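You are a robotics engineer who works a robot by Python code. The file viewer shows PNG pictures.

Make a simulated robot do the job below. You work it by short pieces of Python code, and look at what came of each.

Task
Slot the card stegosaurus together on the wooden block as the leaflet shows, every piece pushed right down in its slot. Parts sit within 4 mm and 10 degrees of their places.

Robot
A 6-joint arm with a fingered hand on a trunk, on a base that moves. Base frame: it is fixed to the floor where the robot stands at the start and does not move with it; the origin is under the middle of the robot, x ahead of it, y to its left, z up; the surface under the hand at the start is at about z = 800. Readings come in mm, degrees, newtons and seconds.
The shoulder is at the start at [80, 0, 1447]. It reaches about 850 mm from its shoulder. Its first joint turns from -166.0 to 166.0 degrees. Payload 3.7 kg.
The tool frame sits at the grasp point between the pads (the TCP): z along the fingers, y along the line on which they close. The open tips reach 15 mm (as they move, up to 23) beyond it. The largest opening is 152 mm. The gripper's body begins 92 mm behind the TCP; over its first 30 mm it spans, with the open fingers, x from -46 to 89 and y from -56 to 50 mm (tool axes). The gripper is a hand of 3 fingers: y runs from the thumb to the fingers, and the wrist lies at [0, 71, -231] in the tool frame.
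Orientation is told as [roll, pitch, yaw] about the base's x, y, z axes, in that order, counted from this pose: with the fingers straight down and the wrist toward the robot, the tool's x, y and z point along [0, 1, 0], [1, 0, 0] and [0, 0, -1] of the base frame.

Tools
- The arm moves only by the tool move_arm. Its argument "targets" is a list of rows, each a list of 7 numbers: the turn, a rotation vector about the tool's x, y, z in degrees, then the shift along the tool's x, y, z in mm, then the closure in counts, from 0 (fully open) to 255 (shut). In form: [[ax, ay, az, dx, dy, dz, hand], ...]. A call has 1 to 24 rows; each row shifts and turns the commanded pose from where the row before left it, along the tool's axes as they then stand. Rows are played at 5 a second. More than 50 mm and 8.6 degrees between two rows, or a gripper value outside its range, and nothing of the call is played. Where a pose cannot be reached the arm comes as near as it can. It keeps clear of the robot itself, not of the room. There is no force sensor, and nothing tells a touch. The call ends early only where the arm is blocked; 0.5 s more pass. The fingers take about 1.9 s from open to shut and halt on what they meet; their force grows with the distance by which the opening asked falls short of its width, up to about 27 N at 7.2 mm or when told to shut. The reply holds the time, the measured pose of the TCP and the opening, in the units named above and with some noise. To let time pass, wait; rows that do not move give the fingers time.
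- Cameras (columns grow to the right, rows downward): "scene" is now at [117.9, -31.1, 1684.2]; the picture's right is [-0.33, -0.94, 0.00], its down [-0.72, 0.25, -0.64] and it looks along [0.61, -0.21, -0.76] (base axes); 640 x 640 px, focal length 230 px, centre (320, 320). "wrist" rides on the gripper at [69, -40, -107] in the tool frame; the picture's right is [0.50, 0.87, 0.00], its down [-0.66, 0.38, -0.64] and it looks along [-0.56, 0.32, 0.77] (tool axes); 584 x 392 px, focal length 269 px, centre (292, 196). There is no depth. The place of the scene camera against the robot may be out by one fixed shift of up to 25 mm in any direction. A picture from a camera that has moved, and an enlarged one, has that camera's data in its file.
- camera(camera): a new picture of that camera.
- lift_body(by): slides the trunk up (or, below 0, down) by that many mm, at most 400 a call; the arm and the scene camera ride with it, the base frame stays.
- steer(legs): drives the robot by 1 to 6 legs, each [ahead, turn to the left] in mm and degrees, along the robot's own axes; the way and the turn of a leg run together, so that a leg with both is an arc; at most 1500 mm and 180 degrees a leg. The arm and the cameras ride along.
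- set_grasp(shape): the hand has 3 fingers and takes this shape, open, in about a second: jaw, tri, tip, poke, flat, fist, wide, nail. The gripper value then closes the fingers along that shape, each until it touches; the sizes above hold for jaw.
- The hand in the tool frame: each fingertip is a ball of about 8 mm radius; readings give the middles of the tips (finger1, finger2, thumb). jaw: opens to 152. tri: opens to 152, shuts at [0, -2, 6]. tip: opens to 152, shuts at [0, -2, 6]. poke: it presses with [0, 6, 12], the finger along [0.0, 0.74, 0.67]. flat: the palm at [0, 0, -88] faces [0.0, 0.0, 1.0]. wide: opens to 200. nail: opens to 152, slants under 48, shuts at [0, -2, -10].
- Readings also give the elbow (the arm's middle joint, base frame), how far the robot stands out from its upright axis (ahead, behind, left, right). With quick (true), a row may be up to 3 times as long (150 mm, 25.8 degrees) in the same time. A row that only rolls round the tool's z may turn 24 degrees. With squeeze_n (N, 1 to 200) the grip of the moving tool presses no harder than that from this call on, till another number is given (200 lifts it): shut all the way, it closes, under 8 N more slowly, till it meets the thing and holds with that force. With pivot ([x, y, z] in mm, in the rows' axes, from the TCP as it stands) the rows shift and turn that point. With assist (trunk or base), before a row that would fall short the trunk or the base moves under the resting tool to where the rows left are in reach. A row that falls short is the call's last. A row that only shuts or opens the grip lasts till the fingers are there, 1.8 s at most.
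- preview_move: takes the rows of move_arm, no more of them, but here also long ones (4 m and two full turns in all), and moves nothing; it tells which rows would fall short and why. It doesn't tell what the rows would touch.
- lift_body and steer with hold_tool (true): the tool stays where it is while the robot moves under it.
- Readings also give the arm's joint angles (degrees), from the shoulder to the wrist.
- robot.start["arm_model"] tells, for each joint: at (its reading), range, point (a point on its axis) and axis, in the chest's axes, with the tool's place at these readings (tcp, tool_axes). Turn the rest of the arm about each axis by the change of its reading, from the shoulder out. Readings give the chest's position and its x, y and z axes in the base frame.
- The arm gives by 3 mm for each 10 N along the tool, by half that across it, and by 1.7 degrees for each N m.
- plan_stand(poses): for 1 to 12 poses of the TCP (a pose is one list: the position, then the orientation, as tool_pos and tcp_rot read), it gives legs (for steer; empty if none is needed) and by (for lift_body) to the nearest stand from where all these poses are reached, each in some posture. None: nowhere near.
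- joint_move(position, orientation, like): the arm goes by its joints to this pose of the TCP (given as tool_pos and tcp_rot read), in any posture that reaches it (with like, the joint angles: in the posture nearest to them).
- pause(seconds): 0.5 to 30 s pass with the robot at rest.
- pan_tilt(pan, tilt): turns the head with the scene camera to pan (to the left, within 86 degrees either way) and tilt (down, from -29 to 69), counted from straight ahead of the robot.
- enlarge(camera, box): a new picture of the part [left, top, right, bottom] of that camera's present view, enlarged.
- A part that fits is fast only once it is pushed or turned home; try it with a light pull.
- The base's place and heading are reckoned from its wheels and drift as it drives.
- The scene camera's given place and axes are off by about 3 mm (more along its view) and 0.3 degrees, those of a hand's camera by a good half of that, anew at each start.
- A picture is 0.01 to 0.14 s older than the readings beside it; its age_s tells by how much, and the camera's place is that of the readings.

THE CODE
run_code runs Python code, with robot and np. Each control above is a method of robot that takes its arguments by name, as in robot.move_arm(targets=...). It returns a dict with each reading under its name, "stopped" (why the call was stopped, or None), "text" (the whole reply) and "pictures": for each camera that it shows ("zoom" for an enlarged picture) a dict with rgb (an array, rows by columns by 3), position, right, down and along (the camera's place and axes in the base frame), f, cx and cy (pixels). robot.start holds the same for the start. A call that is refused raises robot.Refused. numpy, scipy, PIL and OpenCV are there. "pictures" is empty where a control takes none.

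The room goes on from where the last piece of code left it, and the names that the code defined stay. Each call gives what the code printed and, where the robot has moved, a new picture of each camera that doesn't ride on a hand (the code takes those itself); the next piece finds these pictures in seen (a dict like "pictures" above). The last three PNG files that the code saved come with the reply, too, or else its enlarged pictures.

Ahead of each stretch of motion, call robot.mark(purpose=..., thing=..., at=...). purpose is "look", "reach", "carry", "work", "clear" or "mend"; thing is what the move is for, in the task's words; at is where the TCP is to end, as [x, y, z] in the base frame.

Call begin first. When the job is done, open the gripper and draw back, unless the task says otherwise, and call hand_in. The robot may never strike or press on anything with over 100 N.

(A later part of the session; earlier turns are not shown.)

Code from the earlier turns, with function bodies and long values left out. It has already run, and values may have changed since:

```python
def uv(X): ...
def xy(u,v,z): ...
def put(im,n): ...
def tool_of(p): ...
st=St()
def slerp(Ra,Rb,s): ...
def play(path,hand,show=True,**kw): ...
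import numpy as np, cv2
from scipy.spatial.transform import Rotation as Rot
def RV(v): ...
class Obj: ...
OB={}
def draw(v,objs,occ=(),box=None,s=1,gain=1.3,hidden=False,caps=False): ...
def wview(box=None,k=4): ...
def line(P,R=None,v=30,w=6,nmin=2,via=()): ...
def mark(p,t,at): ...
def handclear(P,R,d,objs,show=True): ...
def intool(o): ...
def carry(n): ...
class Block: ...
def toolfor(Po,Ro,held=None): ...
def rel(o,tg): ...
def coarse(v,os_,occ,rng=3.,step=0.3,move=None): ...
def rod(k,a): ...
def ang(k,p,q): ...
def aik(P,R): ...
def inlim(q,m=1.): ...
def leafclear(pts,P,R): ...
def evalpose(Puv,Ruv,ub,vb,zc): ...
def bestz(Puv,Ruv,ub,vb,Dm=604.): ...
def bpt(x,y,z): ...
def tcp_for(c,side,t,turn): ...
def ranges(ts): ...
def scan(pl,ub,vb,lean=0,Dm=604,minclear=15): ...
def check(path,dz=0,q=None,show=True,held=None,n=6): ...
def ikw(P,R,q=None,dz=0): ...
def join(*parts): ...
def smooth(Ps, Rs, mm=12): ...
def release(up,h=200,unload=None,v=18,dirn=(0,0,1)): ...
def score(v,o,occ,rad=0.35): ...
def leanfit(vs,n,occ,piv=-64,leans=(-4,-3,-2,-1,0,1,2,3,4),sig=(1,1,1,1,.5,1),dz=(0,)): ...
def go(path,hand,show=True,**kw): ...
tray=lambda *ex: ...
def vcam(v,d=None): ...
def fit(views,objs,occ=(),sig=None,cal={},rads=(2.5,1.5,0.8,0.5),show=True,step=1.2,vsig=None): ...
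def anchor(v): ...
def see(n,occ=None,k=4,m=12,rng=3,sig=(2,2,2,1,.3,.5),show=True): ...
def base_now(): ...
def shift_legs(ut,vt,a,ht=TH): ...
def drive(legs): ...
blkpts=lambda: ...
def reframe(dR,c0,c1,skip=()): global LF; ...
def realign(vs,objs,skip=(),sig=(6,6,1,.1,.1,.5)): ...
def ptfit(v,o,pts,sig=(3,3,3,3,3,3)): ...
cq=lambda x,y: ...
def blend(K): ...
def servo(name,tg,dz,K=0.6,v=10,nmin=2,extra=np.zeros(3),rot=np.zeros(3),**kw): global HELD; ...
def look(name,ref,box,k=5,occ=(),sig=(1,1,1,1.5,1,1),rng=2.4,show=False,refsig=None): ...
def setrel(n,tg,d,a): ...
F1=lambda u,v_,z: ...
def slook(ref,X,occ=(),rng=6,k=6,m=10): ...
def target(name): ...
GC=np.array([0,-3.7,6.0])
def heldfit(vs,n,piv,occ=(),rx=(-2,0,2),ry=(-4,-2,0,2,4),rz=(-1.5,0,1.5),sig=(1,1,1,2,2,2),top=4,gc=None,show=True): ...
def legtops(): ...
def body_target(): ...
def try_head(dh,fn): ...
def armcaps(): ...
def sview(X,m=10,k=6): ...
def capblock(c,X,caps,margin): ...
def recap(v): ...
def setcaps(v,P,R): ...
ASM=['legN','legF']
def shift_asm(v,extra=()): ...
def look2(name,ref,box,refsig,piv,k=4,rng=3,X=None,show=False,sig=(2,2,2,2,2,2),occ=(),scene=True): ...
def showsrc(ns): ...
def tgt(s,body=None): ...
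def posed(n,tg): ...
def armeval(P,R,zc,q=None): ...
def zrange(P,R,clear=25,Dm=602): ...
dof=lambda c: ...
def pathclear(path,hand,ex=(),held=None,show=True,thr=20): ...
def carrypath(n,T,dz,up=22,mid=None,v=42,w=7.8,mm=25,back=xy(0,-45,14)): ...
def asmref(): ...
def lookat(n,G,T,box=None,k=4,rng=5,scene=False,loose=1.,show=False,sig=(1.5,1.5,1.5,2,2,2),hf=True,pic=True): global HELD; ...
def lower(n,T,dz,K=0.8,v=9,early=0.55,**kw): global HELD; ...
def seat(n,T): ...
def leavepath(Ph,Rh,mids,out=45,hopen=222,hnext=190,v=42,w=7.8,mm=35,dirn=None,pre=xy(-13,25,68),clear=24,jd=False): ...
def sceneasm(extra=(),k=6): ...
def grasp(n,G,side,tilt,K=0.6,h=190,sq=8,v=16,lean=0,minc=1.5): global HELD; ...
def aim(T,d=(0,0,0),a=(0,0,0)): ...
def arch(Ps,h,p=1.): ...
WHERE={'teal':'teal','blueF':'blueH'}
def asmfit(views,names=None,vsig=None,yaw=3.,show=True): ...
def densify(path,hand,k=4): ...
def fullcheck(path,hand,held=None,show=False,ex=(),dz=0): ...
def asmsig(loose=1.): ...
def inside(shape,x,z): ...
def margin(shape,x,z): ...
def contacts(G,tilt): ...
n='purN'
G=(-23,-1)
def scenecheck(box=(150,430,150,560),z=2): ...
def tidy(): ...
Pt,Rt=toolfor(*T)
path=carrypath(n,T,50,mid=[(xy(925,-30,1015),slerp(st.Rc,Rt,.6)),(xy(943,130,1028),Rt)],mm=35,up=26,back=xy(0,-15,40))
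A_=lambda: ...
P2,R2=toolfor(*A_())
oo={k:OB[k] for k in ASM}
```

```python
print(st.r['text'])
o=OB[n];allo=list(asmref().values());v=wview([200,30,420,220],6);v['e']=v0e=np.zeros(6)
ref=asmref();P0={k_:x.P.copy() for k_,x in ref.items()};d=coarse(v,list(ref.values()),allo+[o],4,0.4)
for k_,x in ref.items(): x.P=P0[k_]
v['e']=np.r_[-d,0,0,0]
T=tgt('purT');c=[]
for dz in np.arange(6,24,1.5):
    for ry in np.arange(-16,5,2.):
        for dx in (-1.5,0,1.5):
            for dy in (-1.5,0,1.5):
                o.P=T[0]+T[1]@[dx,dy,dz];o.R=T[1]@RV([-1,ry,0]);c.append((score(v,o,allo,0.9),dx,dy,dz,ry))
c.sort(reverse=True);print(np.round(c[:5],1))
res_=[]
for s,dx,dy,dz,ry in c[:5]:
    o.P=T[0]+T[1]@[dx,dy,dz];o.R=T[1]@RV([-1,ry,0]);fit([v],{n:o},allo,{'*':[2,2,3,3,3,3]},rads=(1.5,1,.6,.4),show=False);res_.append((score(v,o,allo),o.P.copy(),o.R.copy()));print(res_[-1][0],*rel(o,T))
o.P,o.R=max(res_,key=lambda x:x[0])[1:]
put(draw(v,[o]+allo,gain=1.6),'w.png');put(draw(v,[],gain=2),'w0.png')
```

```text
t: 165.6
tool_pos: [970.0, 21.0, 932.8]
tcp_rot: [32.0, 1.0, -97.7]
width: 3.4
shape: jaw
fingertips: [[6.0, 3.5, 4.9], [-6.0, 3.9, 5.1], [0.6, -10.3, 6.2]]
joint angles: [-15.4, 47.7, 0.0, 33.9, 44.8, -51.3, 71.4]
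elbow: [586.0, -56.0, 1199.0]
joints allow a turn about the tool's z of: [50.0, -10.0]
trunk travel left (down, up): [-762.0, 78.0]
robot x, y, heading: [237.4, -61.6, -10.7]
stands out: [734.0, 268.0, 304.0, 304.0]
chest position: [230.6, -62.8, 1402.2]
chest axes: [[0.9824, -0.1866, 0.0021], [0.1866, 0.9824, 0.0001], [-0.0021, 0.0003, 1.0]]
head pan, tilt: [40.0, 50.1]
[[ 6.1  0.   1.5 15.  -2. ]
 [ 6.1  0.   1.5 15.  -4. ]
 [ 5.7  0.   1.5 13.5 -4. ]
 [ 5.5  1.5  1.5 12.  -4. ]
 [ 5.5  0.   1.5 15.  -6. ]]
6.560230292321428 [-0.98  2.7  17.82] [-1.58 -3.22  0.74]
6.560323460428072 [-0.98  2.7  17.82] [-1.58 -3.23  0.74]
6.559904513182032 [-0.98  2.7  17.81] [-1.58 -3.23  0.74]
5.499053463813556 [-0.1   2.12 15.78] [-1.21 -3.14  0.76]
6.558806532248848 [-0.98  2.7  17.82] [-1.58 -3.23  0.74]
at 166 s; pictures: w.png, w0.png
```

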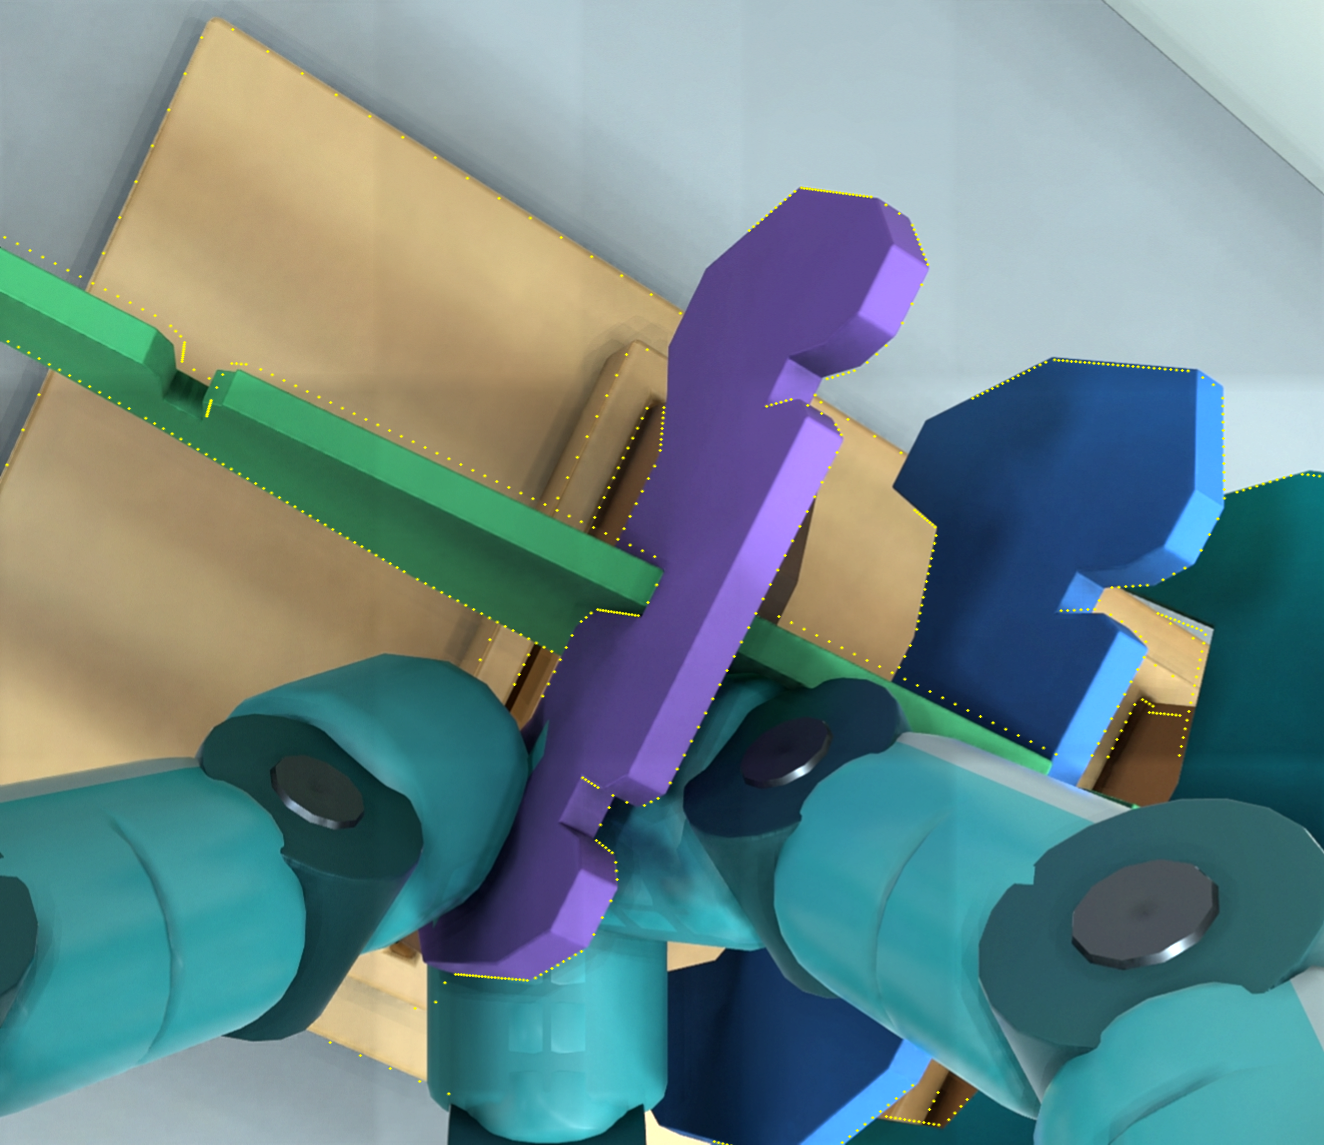

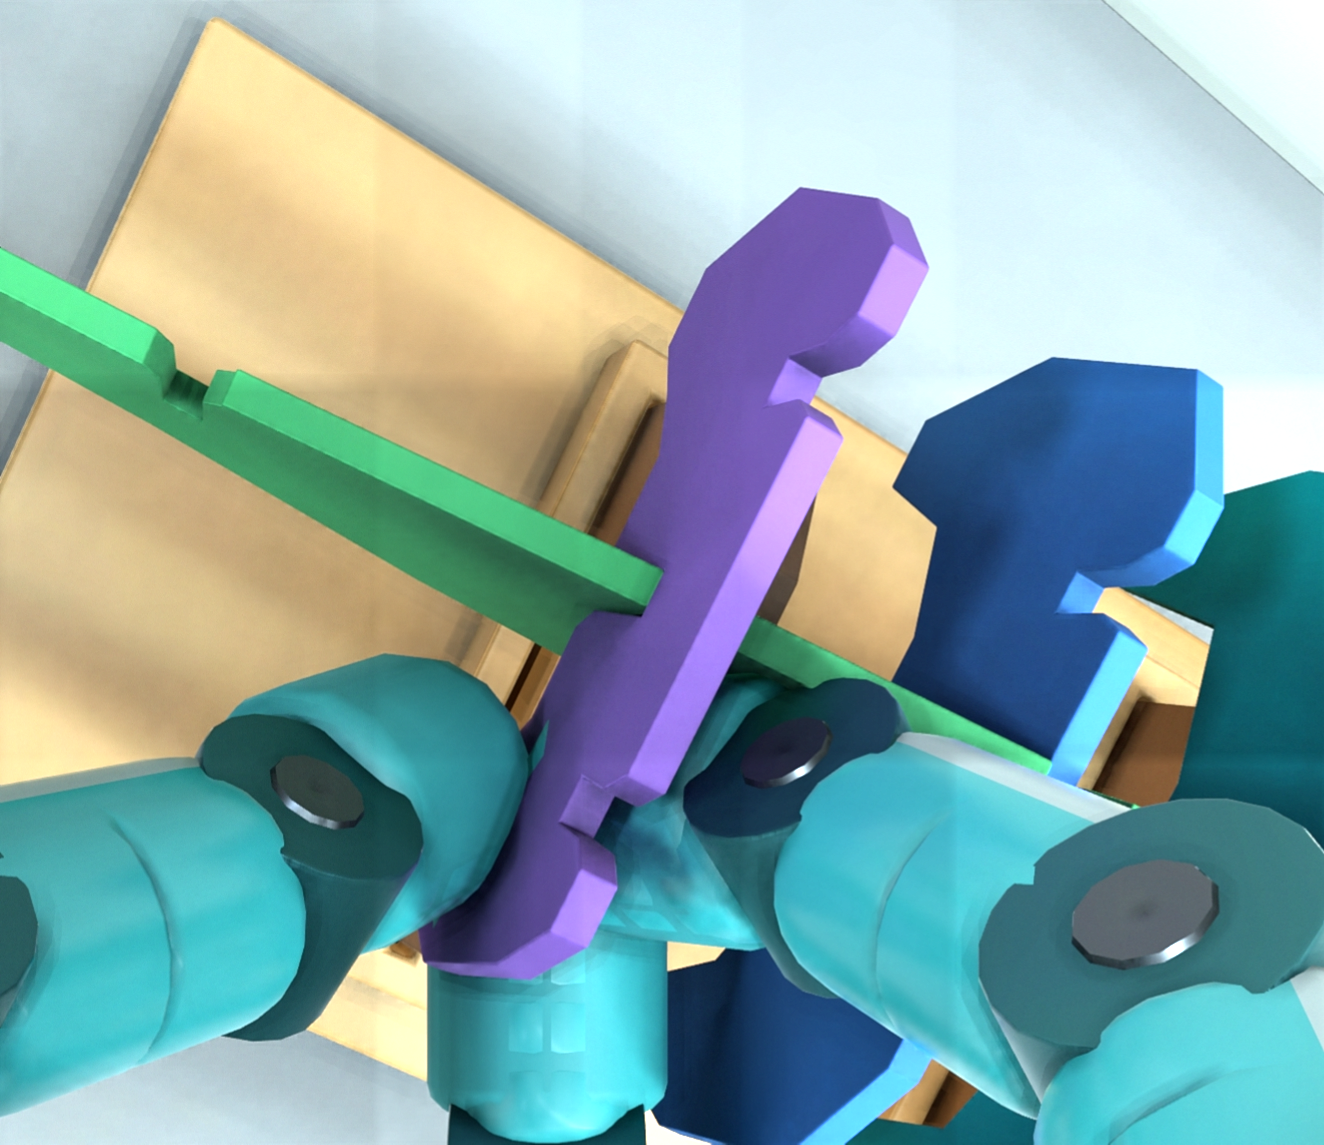

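```python
v=wview([100,0,500,260],4);b=OB['body'];T0=target('body');v['e']=np.r_[-d,0,0,0];Po=o.P.copy()
best=[]
for roll in (-5,-4,-3,-2):
  for dx in (-1,0.5,1.5):
   for dy in (-1,0,1):
    b.P=T0[0]+T0[1]@[dx,dy,0.1];b.R=T0[1]@RV([roll,0,0]);best.append((score(v,b,allo+[o],0.6),roll,dx,dy))
best.sort(reverse=True);print(np.round(best[:5],1));_,roll,dx,dy=best[0];b.P=T0[0]+T0[1]@[dx,dy,0.1];b.R=T0[1]@RV([roll,0,0])
sg=asmsig(2.5);sg['legN']=sg['legF']=[.5,1,.3,1.5,.7,.3];sg['body']=[1.5,1.5,.5,1.5,.3,.5];sg[n]=[2,2,2,2,2,2]
for i in range(2): fit([v],{**asmref(),n:o},(),sg,rads=(1.5,1,.6,.4),vsig=[[2,2,2,.25,.25,.35]],show=i==1)
print('body',*rel(b,T0));print('purple',*rel(o,tgt('purT')))
for k in WHERE: print(k,*rel(OB[k],tgt(WHERE[k])))
anchor(v);print('P-cmd',uv(st.P-st.Pc),'grip',o.R.T@(st.P+st.R@GC-o.P))
put(draw(v,[o]+allo,gain=1.6),'w.png')
```

```text
[[ 5.7 -3.   0.5 -1. ]
 [ 5.6 -3.  -1.  -1. ]
 [ 5.5 -3.   1.5 -1. ]
 [ 5.2 -2.  -1.  -1. ]
 [ 5.1 -2.   0.5 -1. ]]
blk [971.95 167.89 832.57] rot [ 0.02 -0.01  3.08] sd [0.01 0.01 0.01 0.01 0.01 0.01] [(0, 56, 77)]
legN [974.3  123.13 888.91] rot [ 0.37 -0.56  3.  ] sd [0.44 0.92 0.3  1.31 0.56 0.3 ] [(0, 7, 8)]
legF [969.97 212.78 889.01] rot [-0.26 -0.22  3.02] sd [0.5 1.  0.3 1.5 0.7 0.3] []
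body [973.72 166.72 888.33] rot [-2.57  0.93  3.37] sd [0.2  0.26 0.47 0.17 0.2  0.08] [(0, 204, 223)]
teal [971.15 167.63 937.02] rot [-1.64 -2.37  3.19] sd [0.39 0.25 0.09 0.21 0.2  0.14] [(0, 131, 143)]
blueF [973.13 139.64 933.12] rot [-2.38 -1.85  5.2 ] sd [0.38 0.48 0.1  1.21 0.36 0.77] [(0, 39, 46)]
blueN [969.66 197.93 933.02] rot [-2.11 -2.53  3.23] sd [0.37 0.26 0.09 0.18 0.2  0.13] [(0, 122, 122)]
purN [967.36 228.91 939.99] rot [-1.08 -5.23  4.04] sd [0.39 0.26 0.2  0.16 0.23 0.12] [(0, 140, 146)]
view 0 [-1.53  1.1  -0.21] [0.33 0.12 0.06]
body [-1.26 -1.71 -0.53] [-2.54  1.02  0.29]
purple [-0.37  1.54 18.61] [-0.21 -2.66  0.66]
teal [-0.34  0.2   0.76] [-0.7   0.22 -0.16]
blueF [-0.19  2.22  0.15] [-1.38  0.74  1.87]
blueN [-0.22  0.61  1.08] [-1.17  0.08 -0.12]
P-cmd [-0.11  0.25  4.39] grip [-23.    -0.13 -12.87]
at 166 s; pictures: w.png
```

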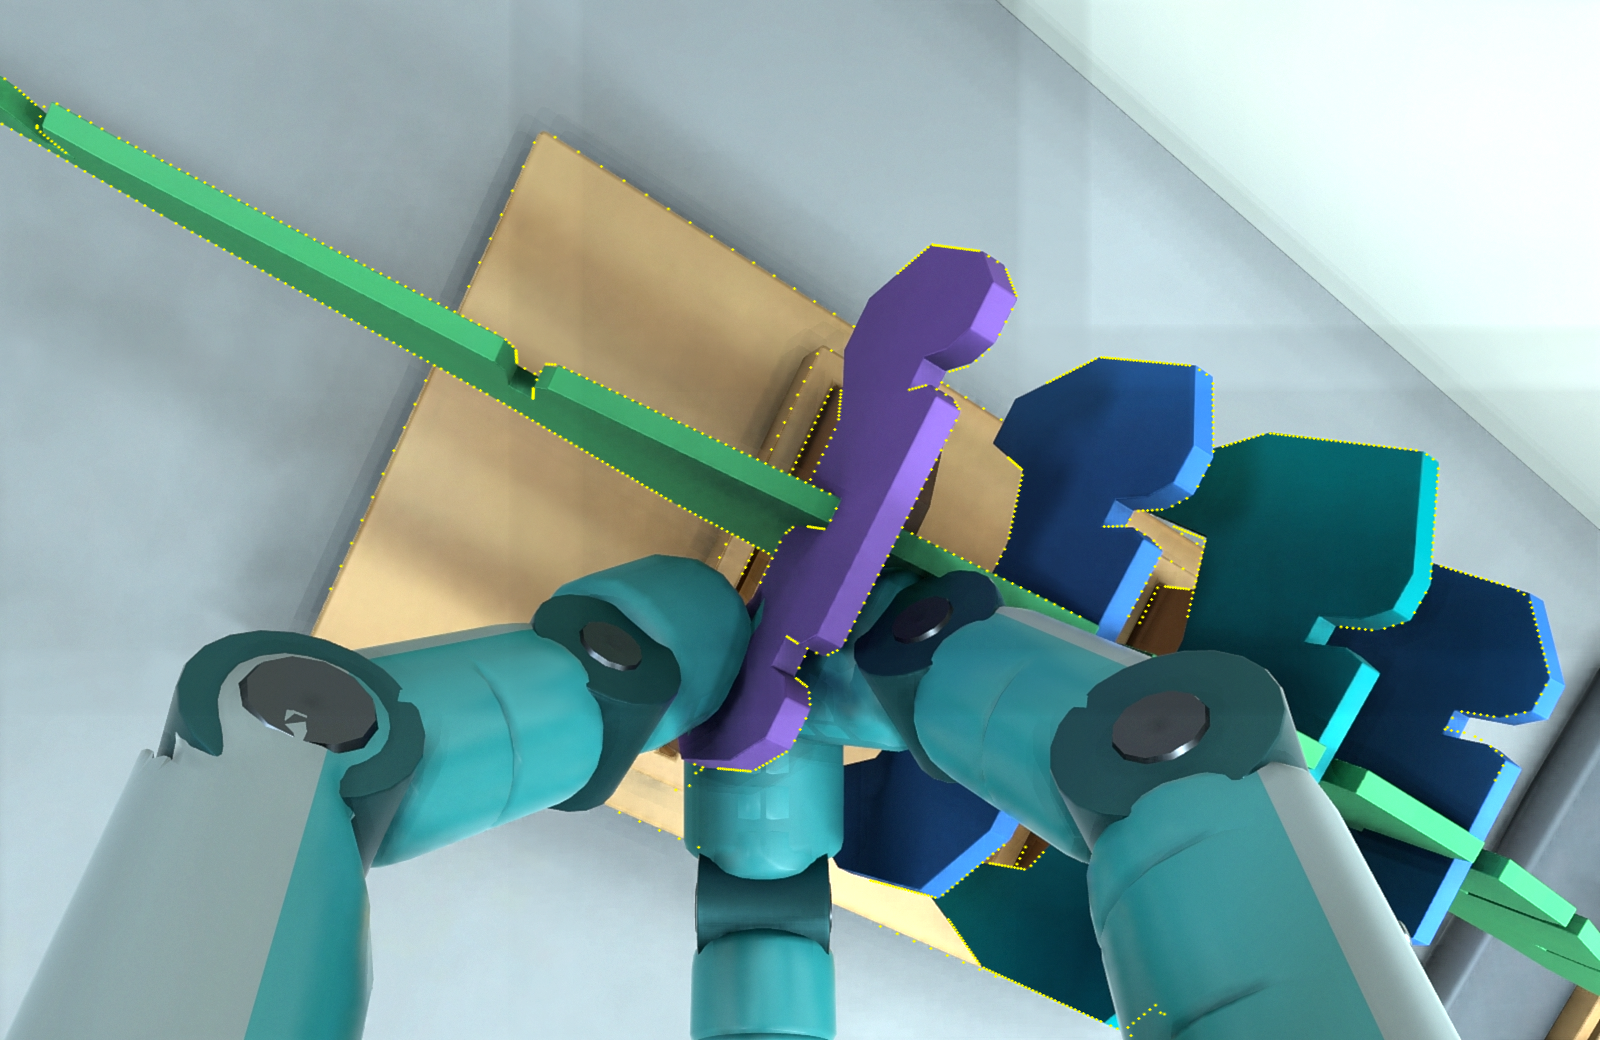

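```python
HELD=intool(o);G=(-23,-12.9)
Tn=(target('body')[0]+target('body')[1]@[-0.1,-0.45,0.1],target('body')[1])
bn=Obj(b.shape,Tn[0],Tn[1],b.col);Tp=tgt('purT',bn)
Ta=aim(Tp,(-0.35,-0.3,20.8),(-0.7,-2.0,0));P2,R2=toolfor(*Ta)
print(uv(P2-st.Pc),uv(np.degrees(Rot.from_matrix(R2@st.Rc.T).as_rotvec())))
path=[(st.Pc+[0,0,5],st.Rc),((st.Pc+[0,0,8]+P2)/2,slerp(st.Rc,R2,.5)),(P2,R2)]
fullcheck(path,255,ex=(n,));print(np.round(armeval(P2-[0,0,8],R2,1402)[:3]),handclear(P2-[0,0,8],R2,8,{k:OB[k] for k in ASM}))
```

```text
[ 0.75 -0.79  9.74] [ 0.91  2.75 -0.72]
  rows 3 maxD 602.7 viol 0.0 leaf 48 wall 131 elbowz 1119 jump 3
  hand {'blueN': (1.0, 0, 12), 'body': (2.1, 11, 8), 'legF': (13.0, 0, 30)} | piece 
[606.  18.  66.] {'blueN': (-0.1, 12), 'body': (1.4, 12), 'legF': (13.5, 30)}
at 166 s; pictures: none, as the robot has not moved
```

```python
Ta=aim(Tp,(-0.55,-0.3,20.8),(-0.9,-3.2,0.3));P2,R2=toolfor(*Ta)
path=[(st.Pc+[0,0,5],st.Rc),((st.Pc+[0,0,8]+P2)/2,slerp(st.Rc,R2,.5)),(P2,R2)]
mark('mend','purple rib: lift off the lip of the slot and centre',P2)
r=go(path,255);carry(n)
b.P,b.R=Tn[0].copy(),Tn[1].copy()
for k,y in (('teal',-0.4),('blueF',3.5),('blueN',-0.4)): OB[k].P,OB[k].R=aim(tgt(WHERE[k]),a=(0,0,y))
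for k,t in (('legN','legH'),('legF','legT')): OB[k].P,OB[k].R=aim(target(t),(0.2,0,0.05))
for i in range(2): v,vs=lookat(n,G,lambda:tgt('purT'),box=[100,0,500,260],loose=2.5 if i==0 else 1.5)
for k in WHERE: print(k,*rel(OB[k],tgt(WHERE[k])))
```

```text
t 166.5 P [945.9  218.27 935.1 ] P-cmd [ 2.21 -3.43  0.15] rot-cmd [ 0.09 -0.04  0.04] w 3.6 tips [[6.0, 3.5, 4.9], [-6.0, 3.9, 5.1], [0.6, -10.3, 6.2]] q [-14.8, 48.4, 0.0, 34.2, 44.7, -53.4, 73.7] chest [ 242.52  -14.09 1402.2 ]
view err [-1.93  3.01 -0.37] [ 0.02  0.09 -0.01] P-cmd [ 0.07 -0.38 -0.22] | grip [-0.29 -3.77  6.49] pts 140
  REL [-0.55 -0.33 19.68] [-1.04 -2.06 -0.55] body [-0.78 -0.91  0.08] [-0.14  0.    0.04]
view err [-1.82  2.96 -0.34] [ 0.03  0.12 -0.01] P-cmd [ 0.12 -0.4  -0.2 ] | grip [-1.09 -4.7   6.44] pts 80
  REL [-1.38  1.47 19.54] [-4.76 -2.51 -0.53] body [-0.79 -0.95  0.06] [-0.11  0.01  0.04]
teal [-0.24 -0.02 -0.01] [-0.32  0.18 -0.05]
blueF [-0.18  0.24  0.07] [-0.47 -0.19  3.53]
blueN [-0.04  0.21  0.17] [-0.54  0.03  0.07]
at 167 s; pictures: scene, w.png
```

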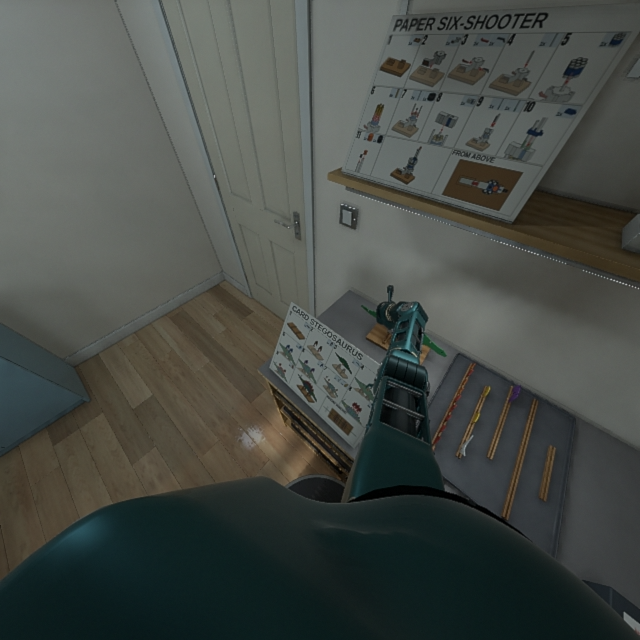

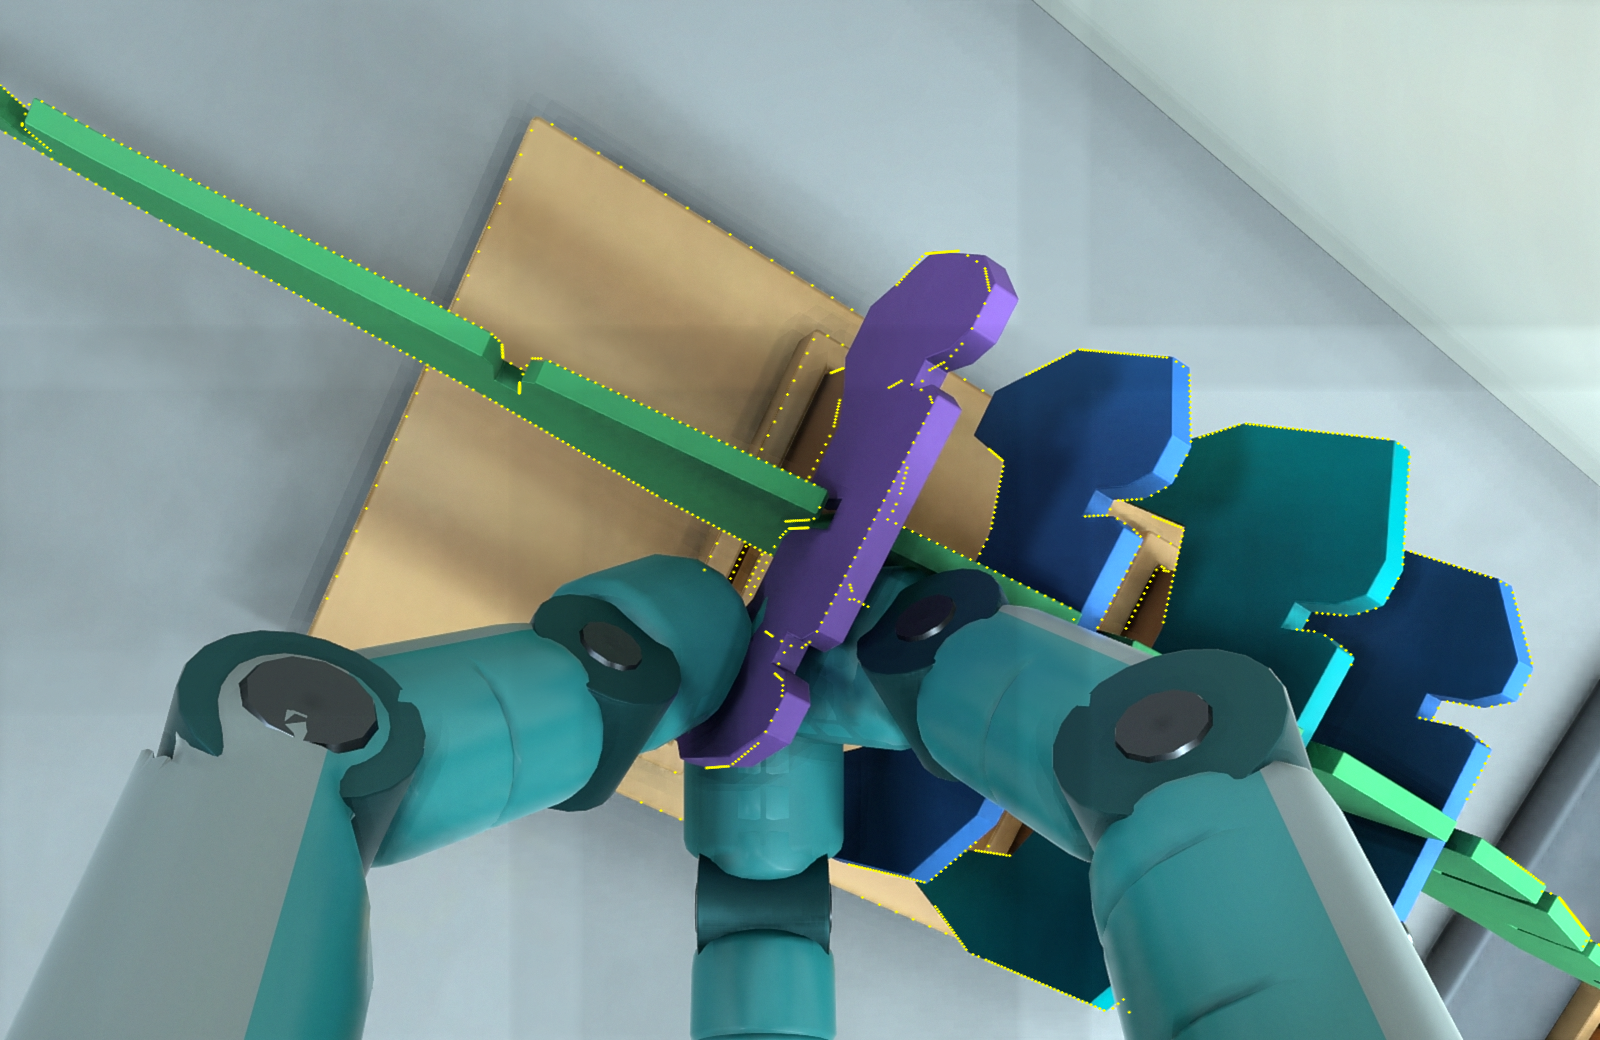

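```python
_lookat=lookat
def lookat(n,G,T,**kw):
    st.P,st.R=tool_of(st.w);return _lookat(n,G,T,**kw)
o.P,o.R=aim(tgt('purT'),(-0.55,-0.33,19.68),(-1.04,-2.06,-0.55));HELD=intool(o)
v,vs=lookat(n,G,lambda:tgt('purT'),box=[100,0,500,260],loose=1.)
v6=wview([250,80,347,170],6);put(cv2.resize(draw(v6,[],gain=2),None,fx=2,fy=2,interpolation=cv2.INTER_CUBIC),'w0.png')
```

```text
view err [-1.82  2.93 -0.33] [0.03 0.12 0.01] P-cmd [ 0.13 -0.42 -0.18] | grip [-0.29 -3.77  6.49] pts 140
  REL [-0.56 -0.35 19.76] [-1.02 -2.06 -0.55] body [-0.8  -0.98  0.04] [-0.11  0.01  0.06]
at 167 s; pictures: w.png, w0.png
```

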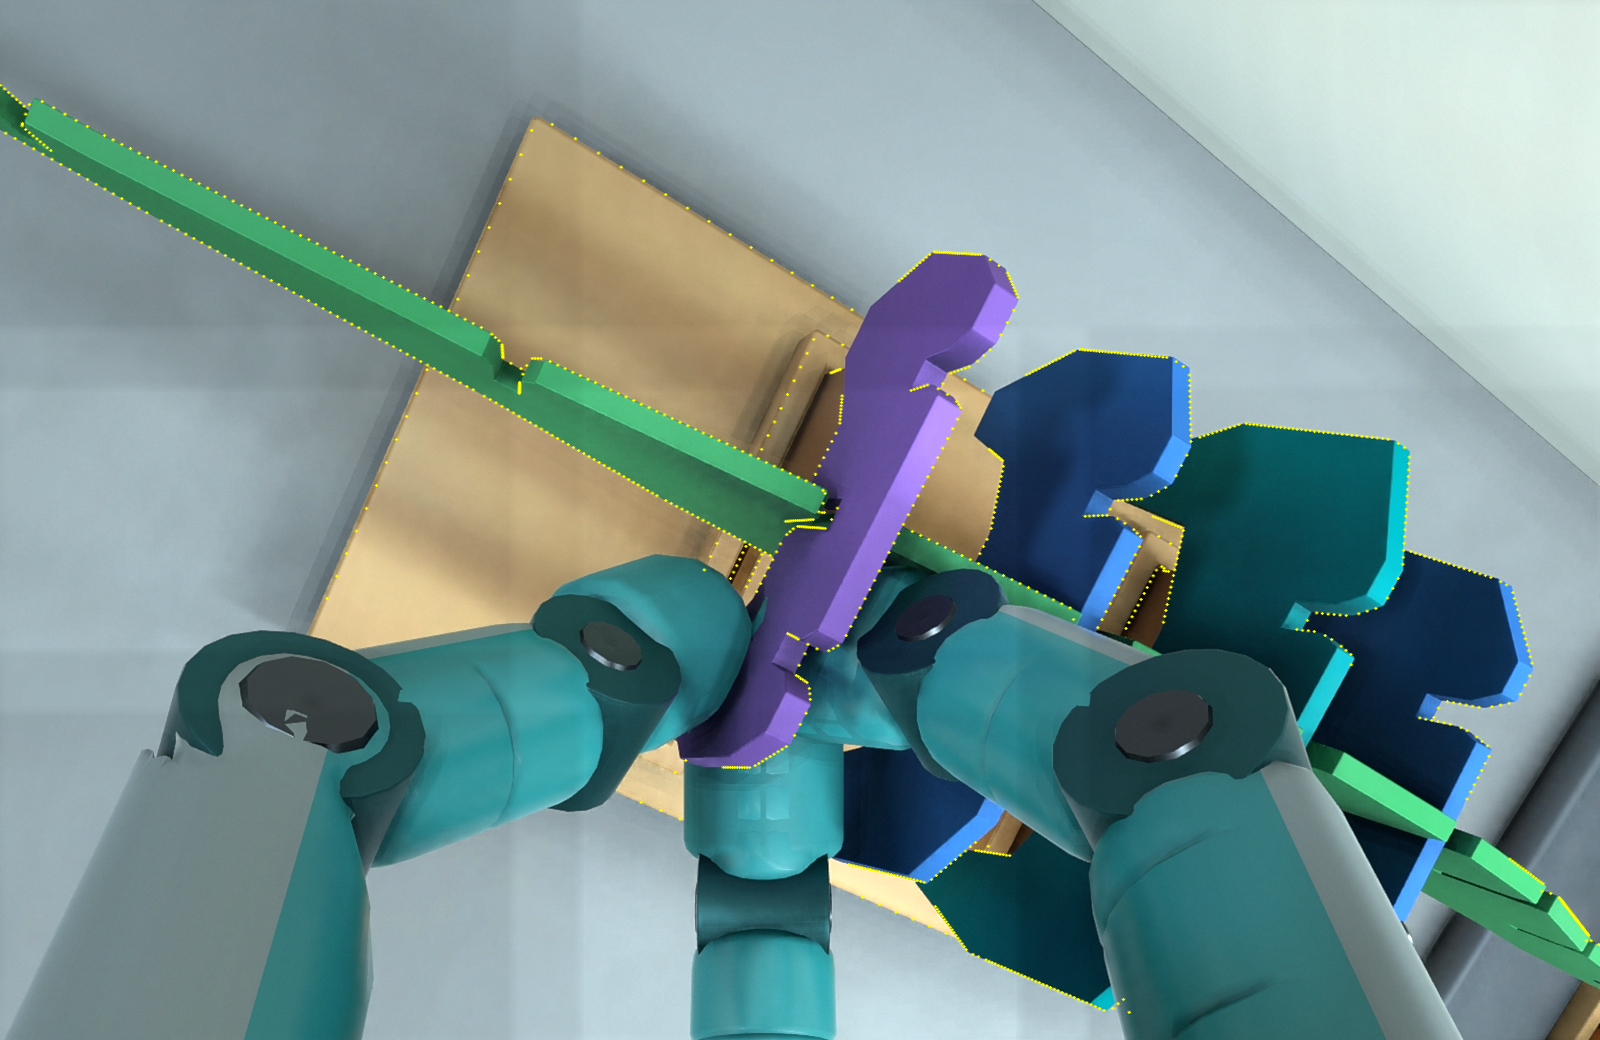

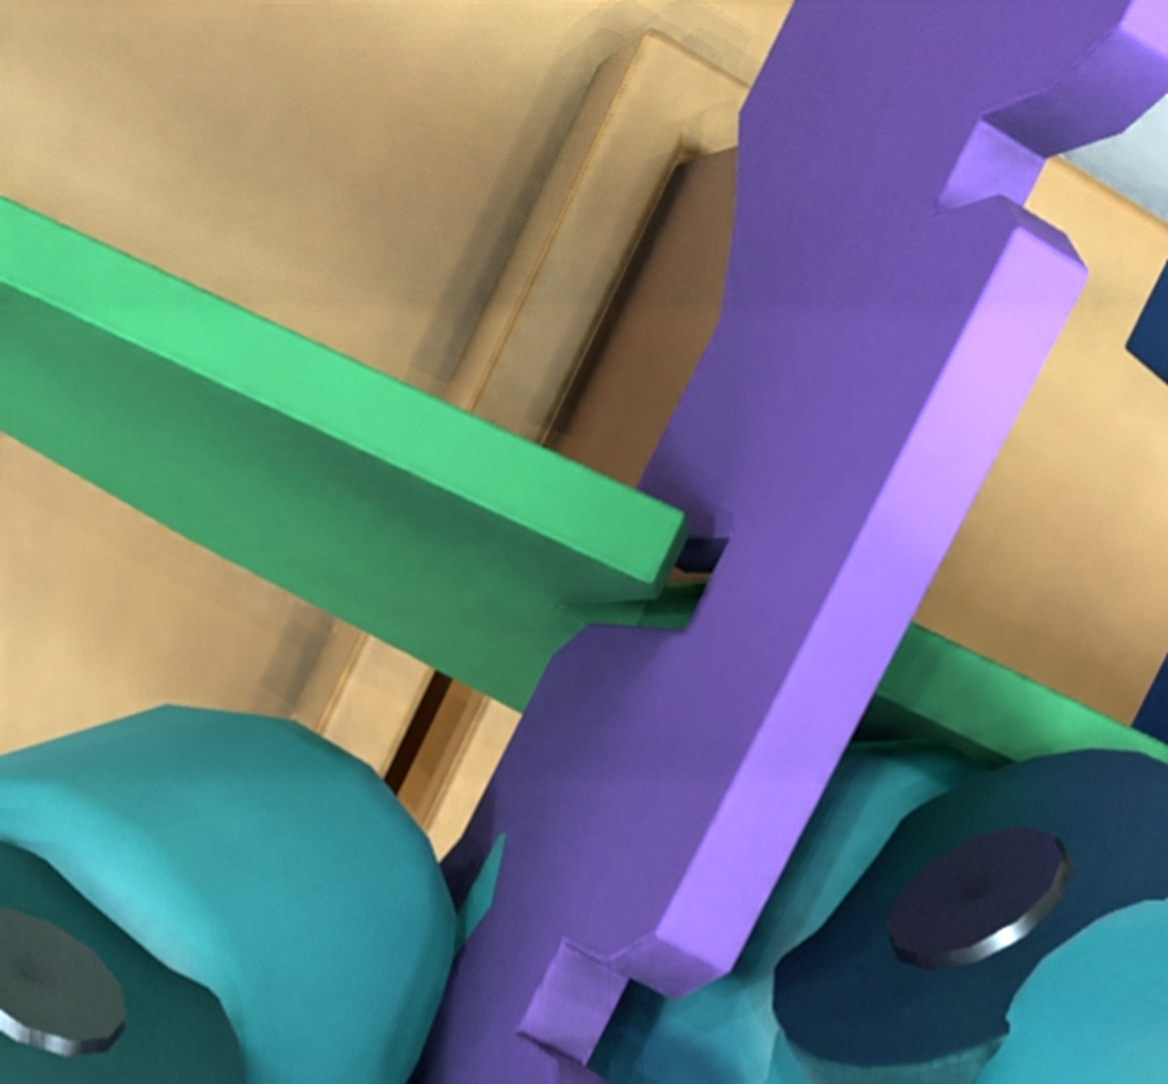

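```python
P2=st.Pc+xy(0.1,0.1,-6.5);print(np.round(armeval(P2,st.Rc,st.chest[2])[:3]),handclear(st.P-[0,0,6.5],st.R,8,{k:OB[k] for k in ASM}),handclear(st.P-[0,0,6.5],st.R,dof(229),{k:OB[k] for k in ASM}))
mark('work','purple rib: push down in its slot',P2)
r=go(line(P2,v=3),255)
v,vs=lookat(n,G,lambda:tgt('purT'),box=[100,0,500,260],loose=1.)
for k in WHERE: print(k,*rel(OB[k],tgt(WHERE[k])))
```

```text
[600.  29.  50.] {'blueN': (0.9, 12), 'body': (3.4, 12), 'legF': (13.9, 30)} {'blueN': (-1.4, 11), 'body': (-0.9, 11), 'legF': (13.0, 30)}
t 167.5 P [944.57 219.03 927.57] P-cmd [ 0.78 -2.77 -0.88] rot-cmd [ 0.    0.12 -0.06] w 3.6 tips [[6.0, 3.5, 4.9], [-6.0, 3.9, 5.1], [0.6, -10.3, 6.2]] q [-14.9, 50.0, 0.0, 29.0, 46.6, -50.9, 70.5] chest [ 242.5  -14.  1402.3]
view err [-0.64  1.87 -0.82] [0.19 0.04 0.12] P-cmd [ 0.12 -0.51 -1.81] | grip [-0.29 -3.76  6.49] pts 137
  REL [-0.54 -0.43 11.63] [-0.99 -1.99 -0.48] body [-0.72 -0.98  0.02] [-0.08  0.03  0.01]
teal [-0.27 -0.03 -0.02] [-0.18  0.13 -0.1 ]
blueF [-0.23  0.27  0.11] [-0.49 -0.24  3.74]
blueN [-0.08  0.12  0.26] [-0.4   0.02  1.44]
at 168 s; pictures: scene, w.png
```

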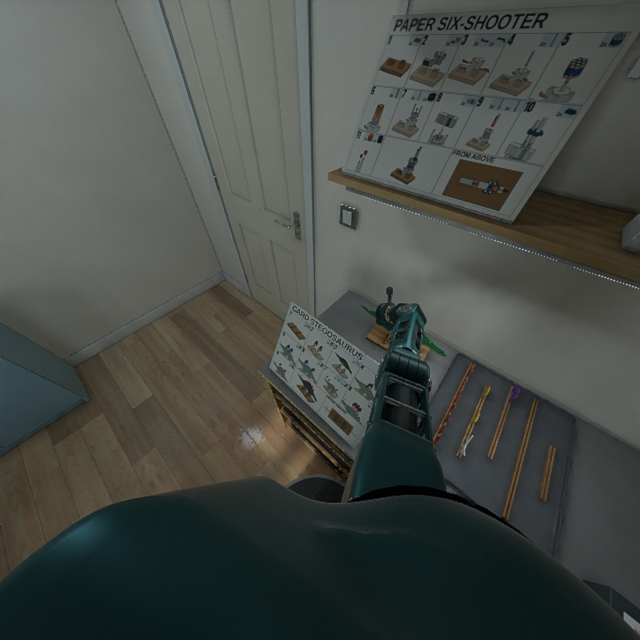

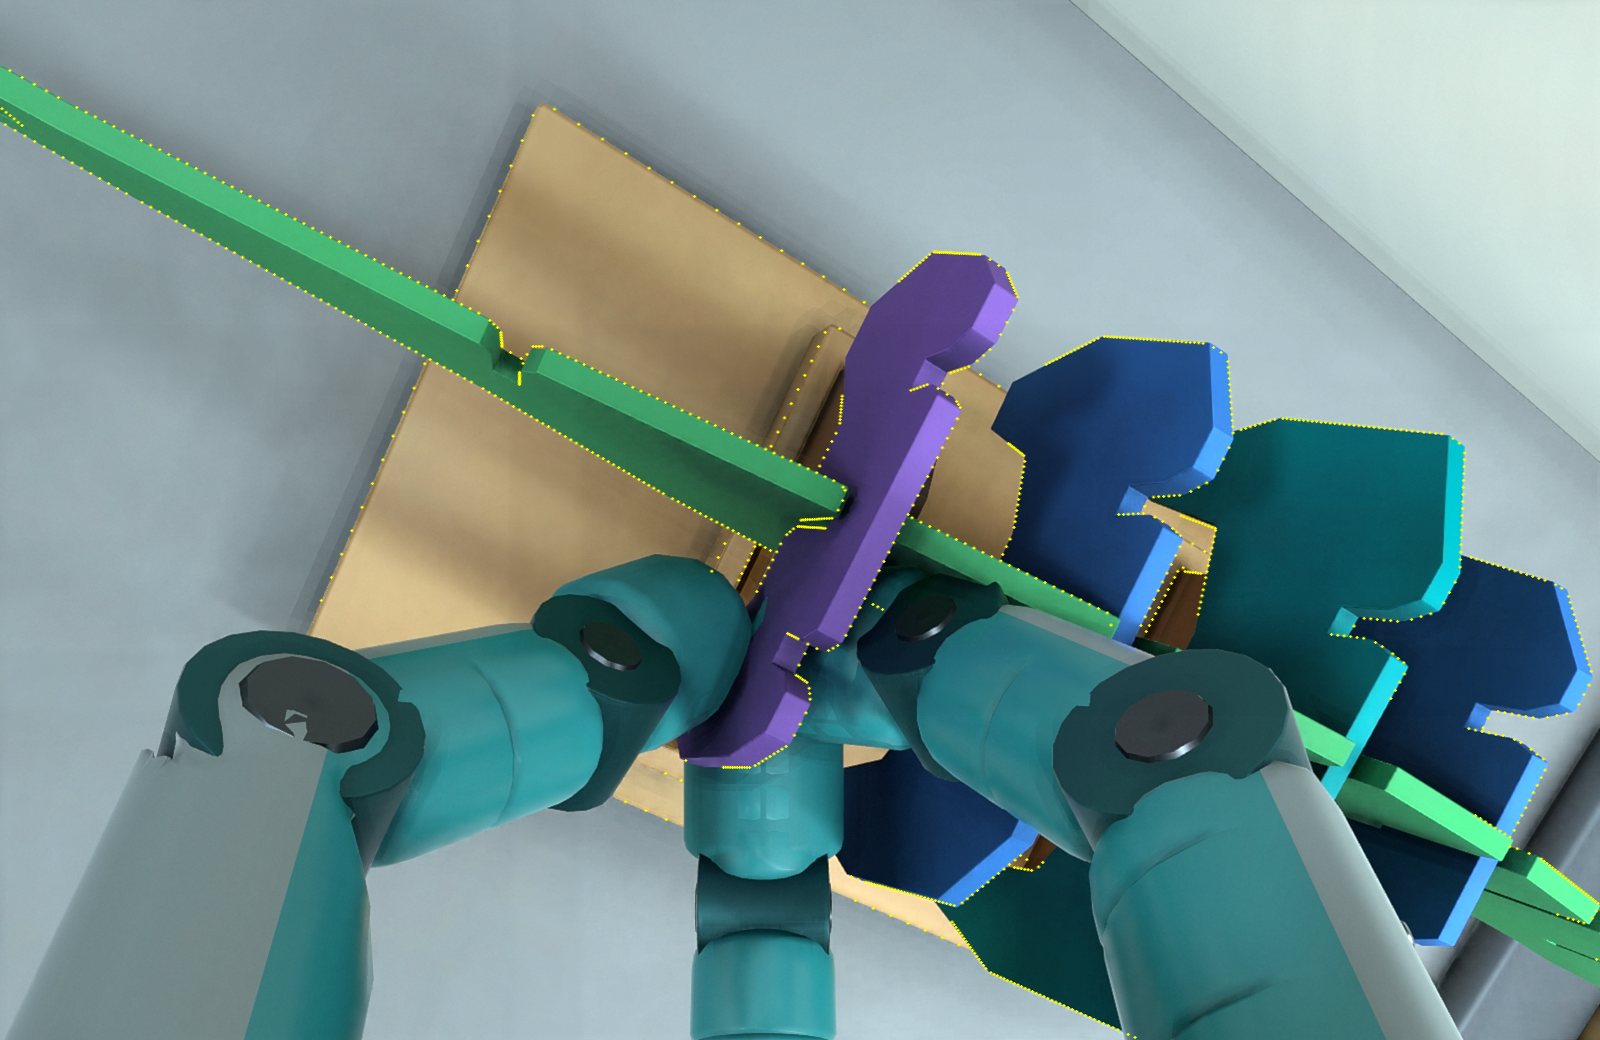

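```python
oo={k:OB[k] for k in ('blueN','body')}
for up in (0,1.5,3,5,8,12):
    print(up,[ (c,{k:x[0] for k,x in handclear(st.P+[0,0,up],st.R,dof(c) if c<255 else 7.5,oo).items()}) for c in (255,237,234,229)])
```

```text
0 [(255, {'blueN': 0.5, 'body': 3.4}), (237, {'blueN': -1.2, 'body': 0.2}), (234, {'blueN': -1.4, 'body': -0.3}), (229, {'blueN': -1.7, 'body': -1.2})]
1.5 [(255, {'blueN': 1.3, 'body': 3.6}), (237, {'blueN': -0.5, 'body': 0.3}), (234, {'blueN': -0.7, 'body': -0.2}), (229, {'blueN': -1.2, 'body': -1.0})]
3 [(255, {'blueN': 1.8, 'body': 4.0}), (237, {'blueN': -0.0, 'body': 0.5}), (234, {'blueN': -0.3, 'body': 0.1}), (229, {'body': -0.9, 'blueN': -0.8})]
5 [(255, {'blueN': 2.7, 'body': 4.3}), (237, {'blueN': 0.6, 'body': 0.7}), (234, {'body': 0.2, 'blueN': 0.4}), (229, {'body': -0.6, 'blueN': 0.1})]
8 [(255, {'blueN': 3.9, 'body': 5.0}), (237, {'body': 1.3, 'blueN': 1.7}), (234, {'body': 0.8, 'blueN': 1.4}), (229, {'body': -0.1, 'blueN': 1.0})]
12 [(255, {'blueN': 5.5, 'body': 5.8}), (237, {'body': 2.1, 'blueN': 3.3}), (234, {'body': 1.5, 'blueN': 3.1}), (229, {'body': 0.6, 'blueN': 2.8})]
at 168 s; pictures: none, as the robot has not moved
```

```python
mark('clear','purple rib',st.Pc+[0,0,50])
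P2=st.Pc+xy(-0.6,0.9,2.0)
r=play([(P2,st.Rc),(P2,st.Rc)],[240,235])
WHERE['purN']='purT'
def dropfit(n,T,box,zs=np.arange(0,16,1.),k=4,yaws=(-4,0,4),leans=(0,),rng=4):
    """where has a released piece come to rest"""
    o=OB[n];v=wview(box,k);ref={k_:x for k_,x in asmref().items() if k_!=n};allo=list(ref.values())
    P0={k_:x.P.copy() for k_,x in ref.items()};d=coarse(v,allo,allo+[o],rng,0.4)
    for k_,x in ref.items(): x.P=P0[k_]
    v['e']=np.r_[-d,0,0,0];setcaps(v,*recap(v));fit([v],ref,[o],asmsig(),rads=(1.2,.8,.5),vsig=[[2,2,2,.25,.25,.35]],show=False);setcaps(v,*recap(v))
    T_=T();c=[]
    for z in zs:
        for y in yaws:
            for l in leans:
                o.P,o.R=aim(T_,(0,0,z),(l,0,y));c.append((score(v,o,allo,0.7),z,y,l))
    c.sort(reverse=True);out=[]
    for s,z,y,l in c[:4]:
        o.P,o.R=aim(T_,(0,0,z),(l,0,y));fit([v],{n:o},allo,{'*':[.5,.5,1.5,2,2,3]},rads=(1.2,.8,.5,.4),show=False);out.append((score(v,o,allo),o.P.copy(),o.R.copy()))
    out.sort(key=lambda x:-x[0]);o.P,o.R=out[0][1:];anchor(v)
    print('scores',[round(x[0],1) for x in out],n,*rel(o,T()));put(draw(v,[o]+allo,gain=1.5),'w.png');return v
v=dropfit(n,lambda:tgt('purT'),[100,0,500,260])
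for k in WHERE: print(k,*rel(OB[k],tgt(WHERE[k])))
```

```text
t 168.8 P [942.94 220.67 930.73] P-cmd [-0.25 -2.03  0.28] rot-cmd [0.05 0.04 0.02] w 11.9 tips [[9.7, 5.8, 4.6], [-11.6, 6.6, 4.4], [-0.2, -14.3, 6.4]] q [-14.9, 48.9, 0.0, 32.1, 45.5, -52.2, 72.4] chest [ 242.4   -14.02 1402.3 ]
scores [6.8, 6.8, 6.8, 6.8] purN [-0.15 -0.12 -0.34] [-0.45  0.1   0.34]
teal [-0.28 -0.04 -0.03] [-0.56  0.07 -0.23]
blueF [-0.25  0.16  0.14] [-0.38 -1.02  4.4 ]
blueN [-0.24  0.09  0.33] [-0.7  -0.1   3.42]
purN [-0.15 -0.12 -0.34] [-0.45  0.1   0.34]
at 169 s; pictures: scene, w.png
```

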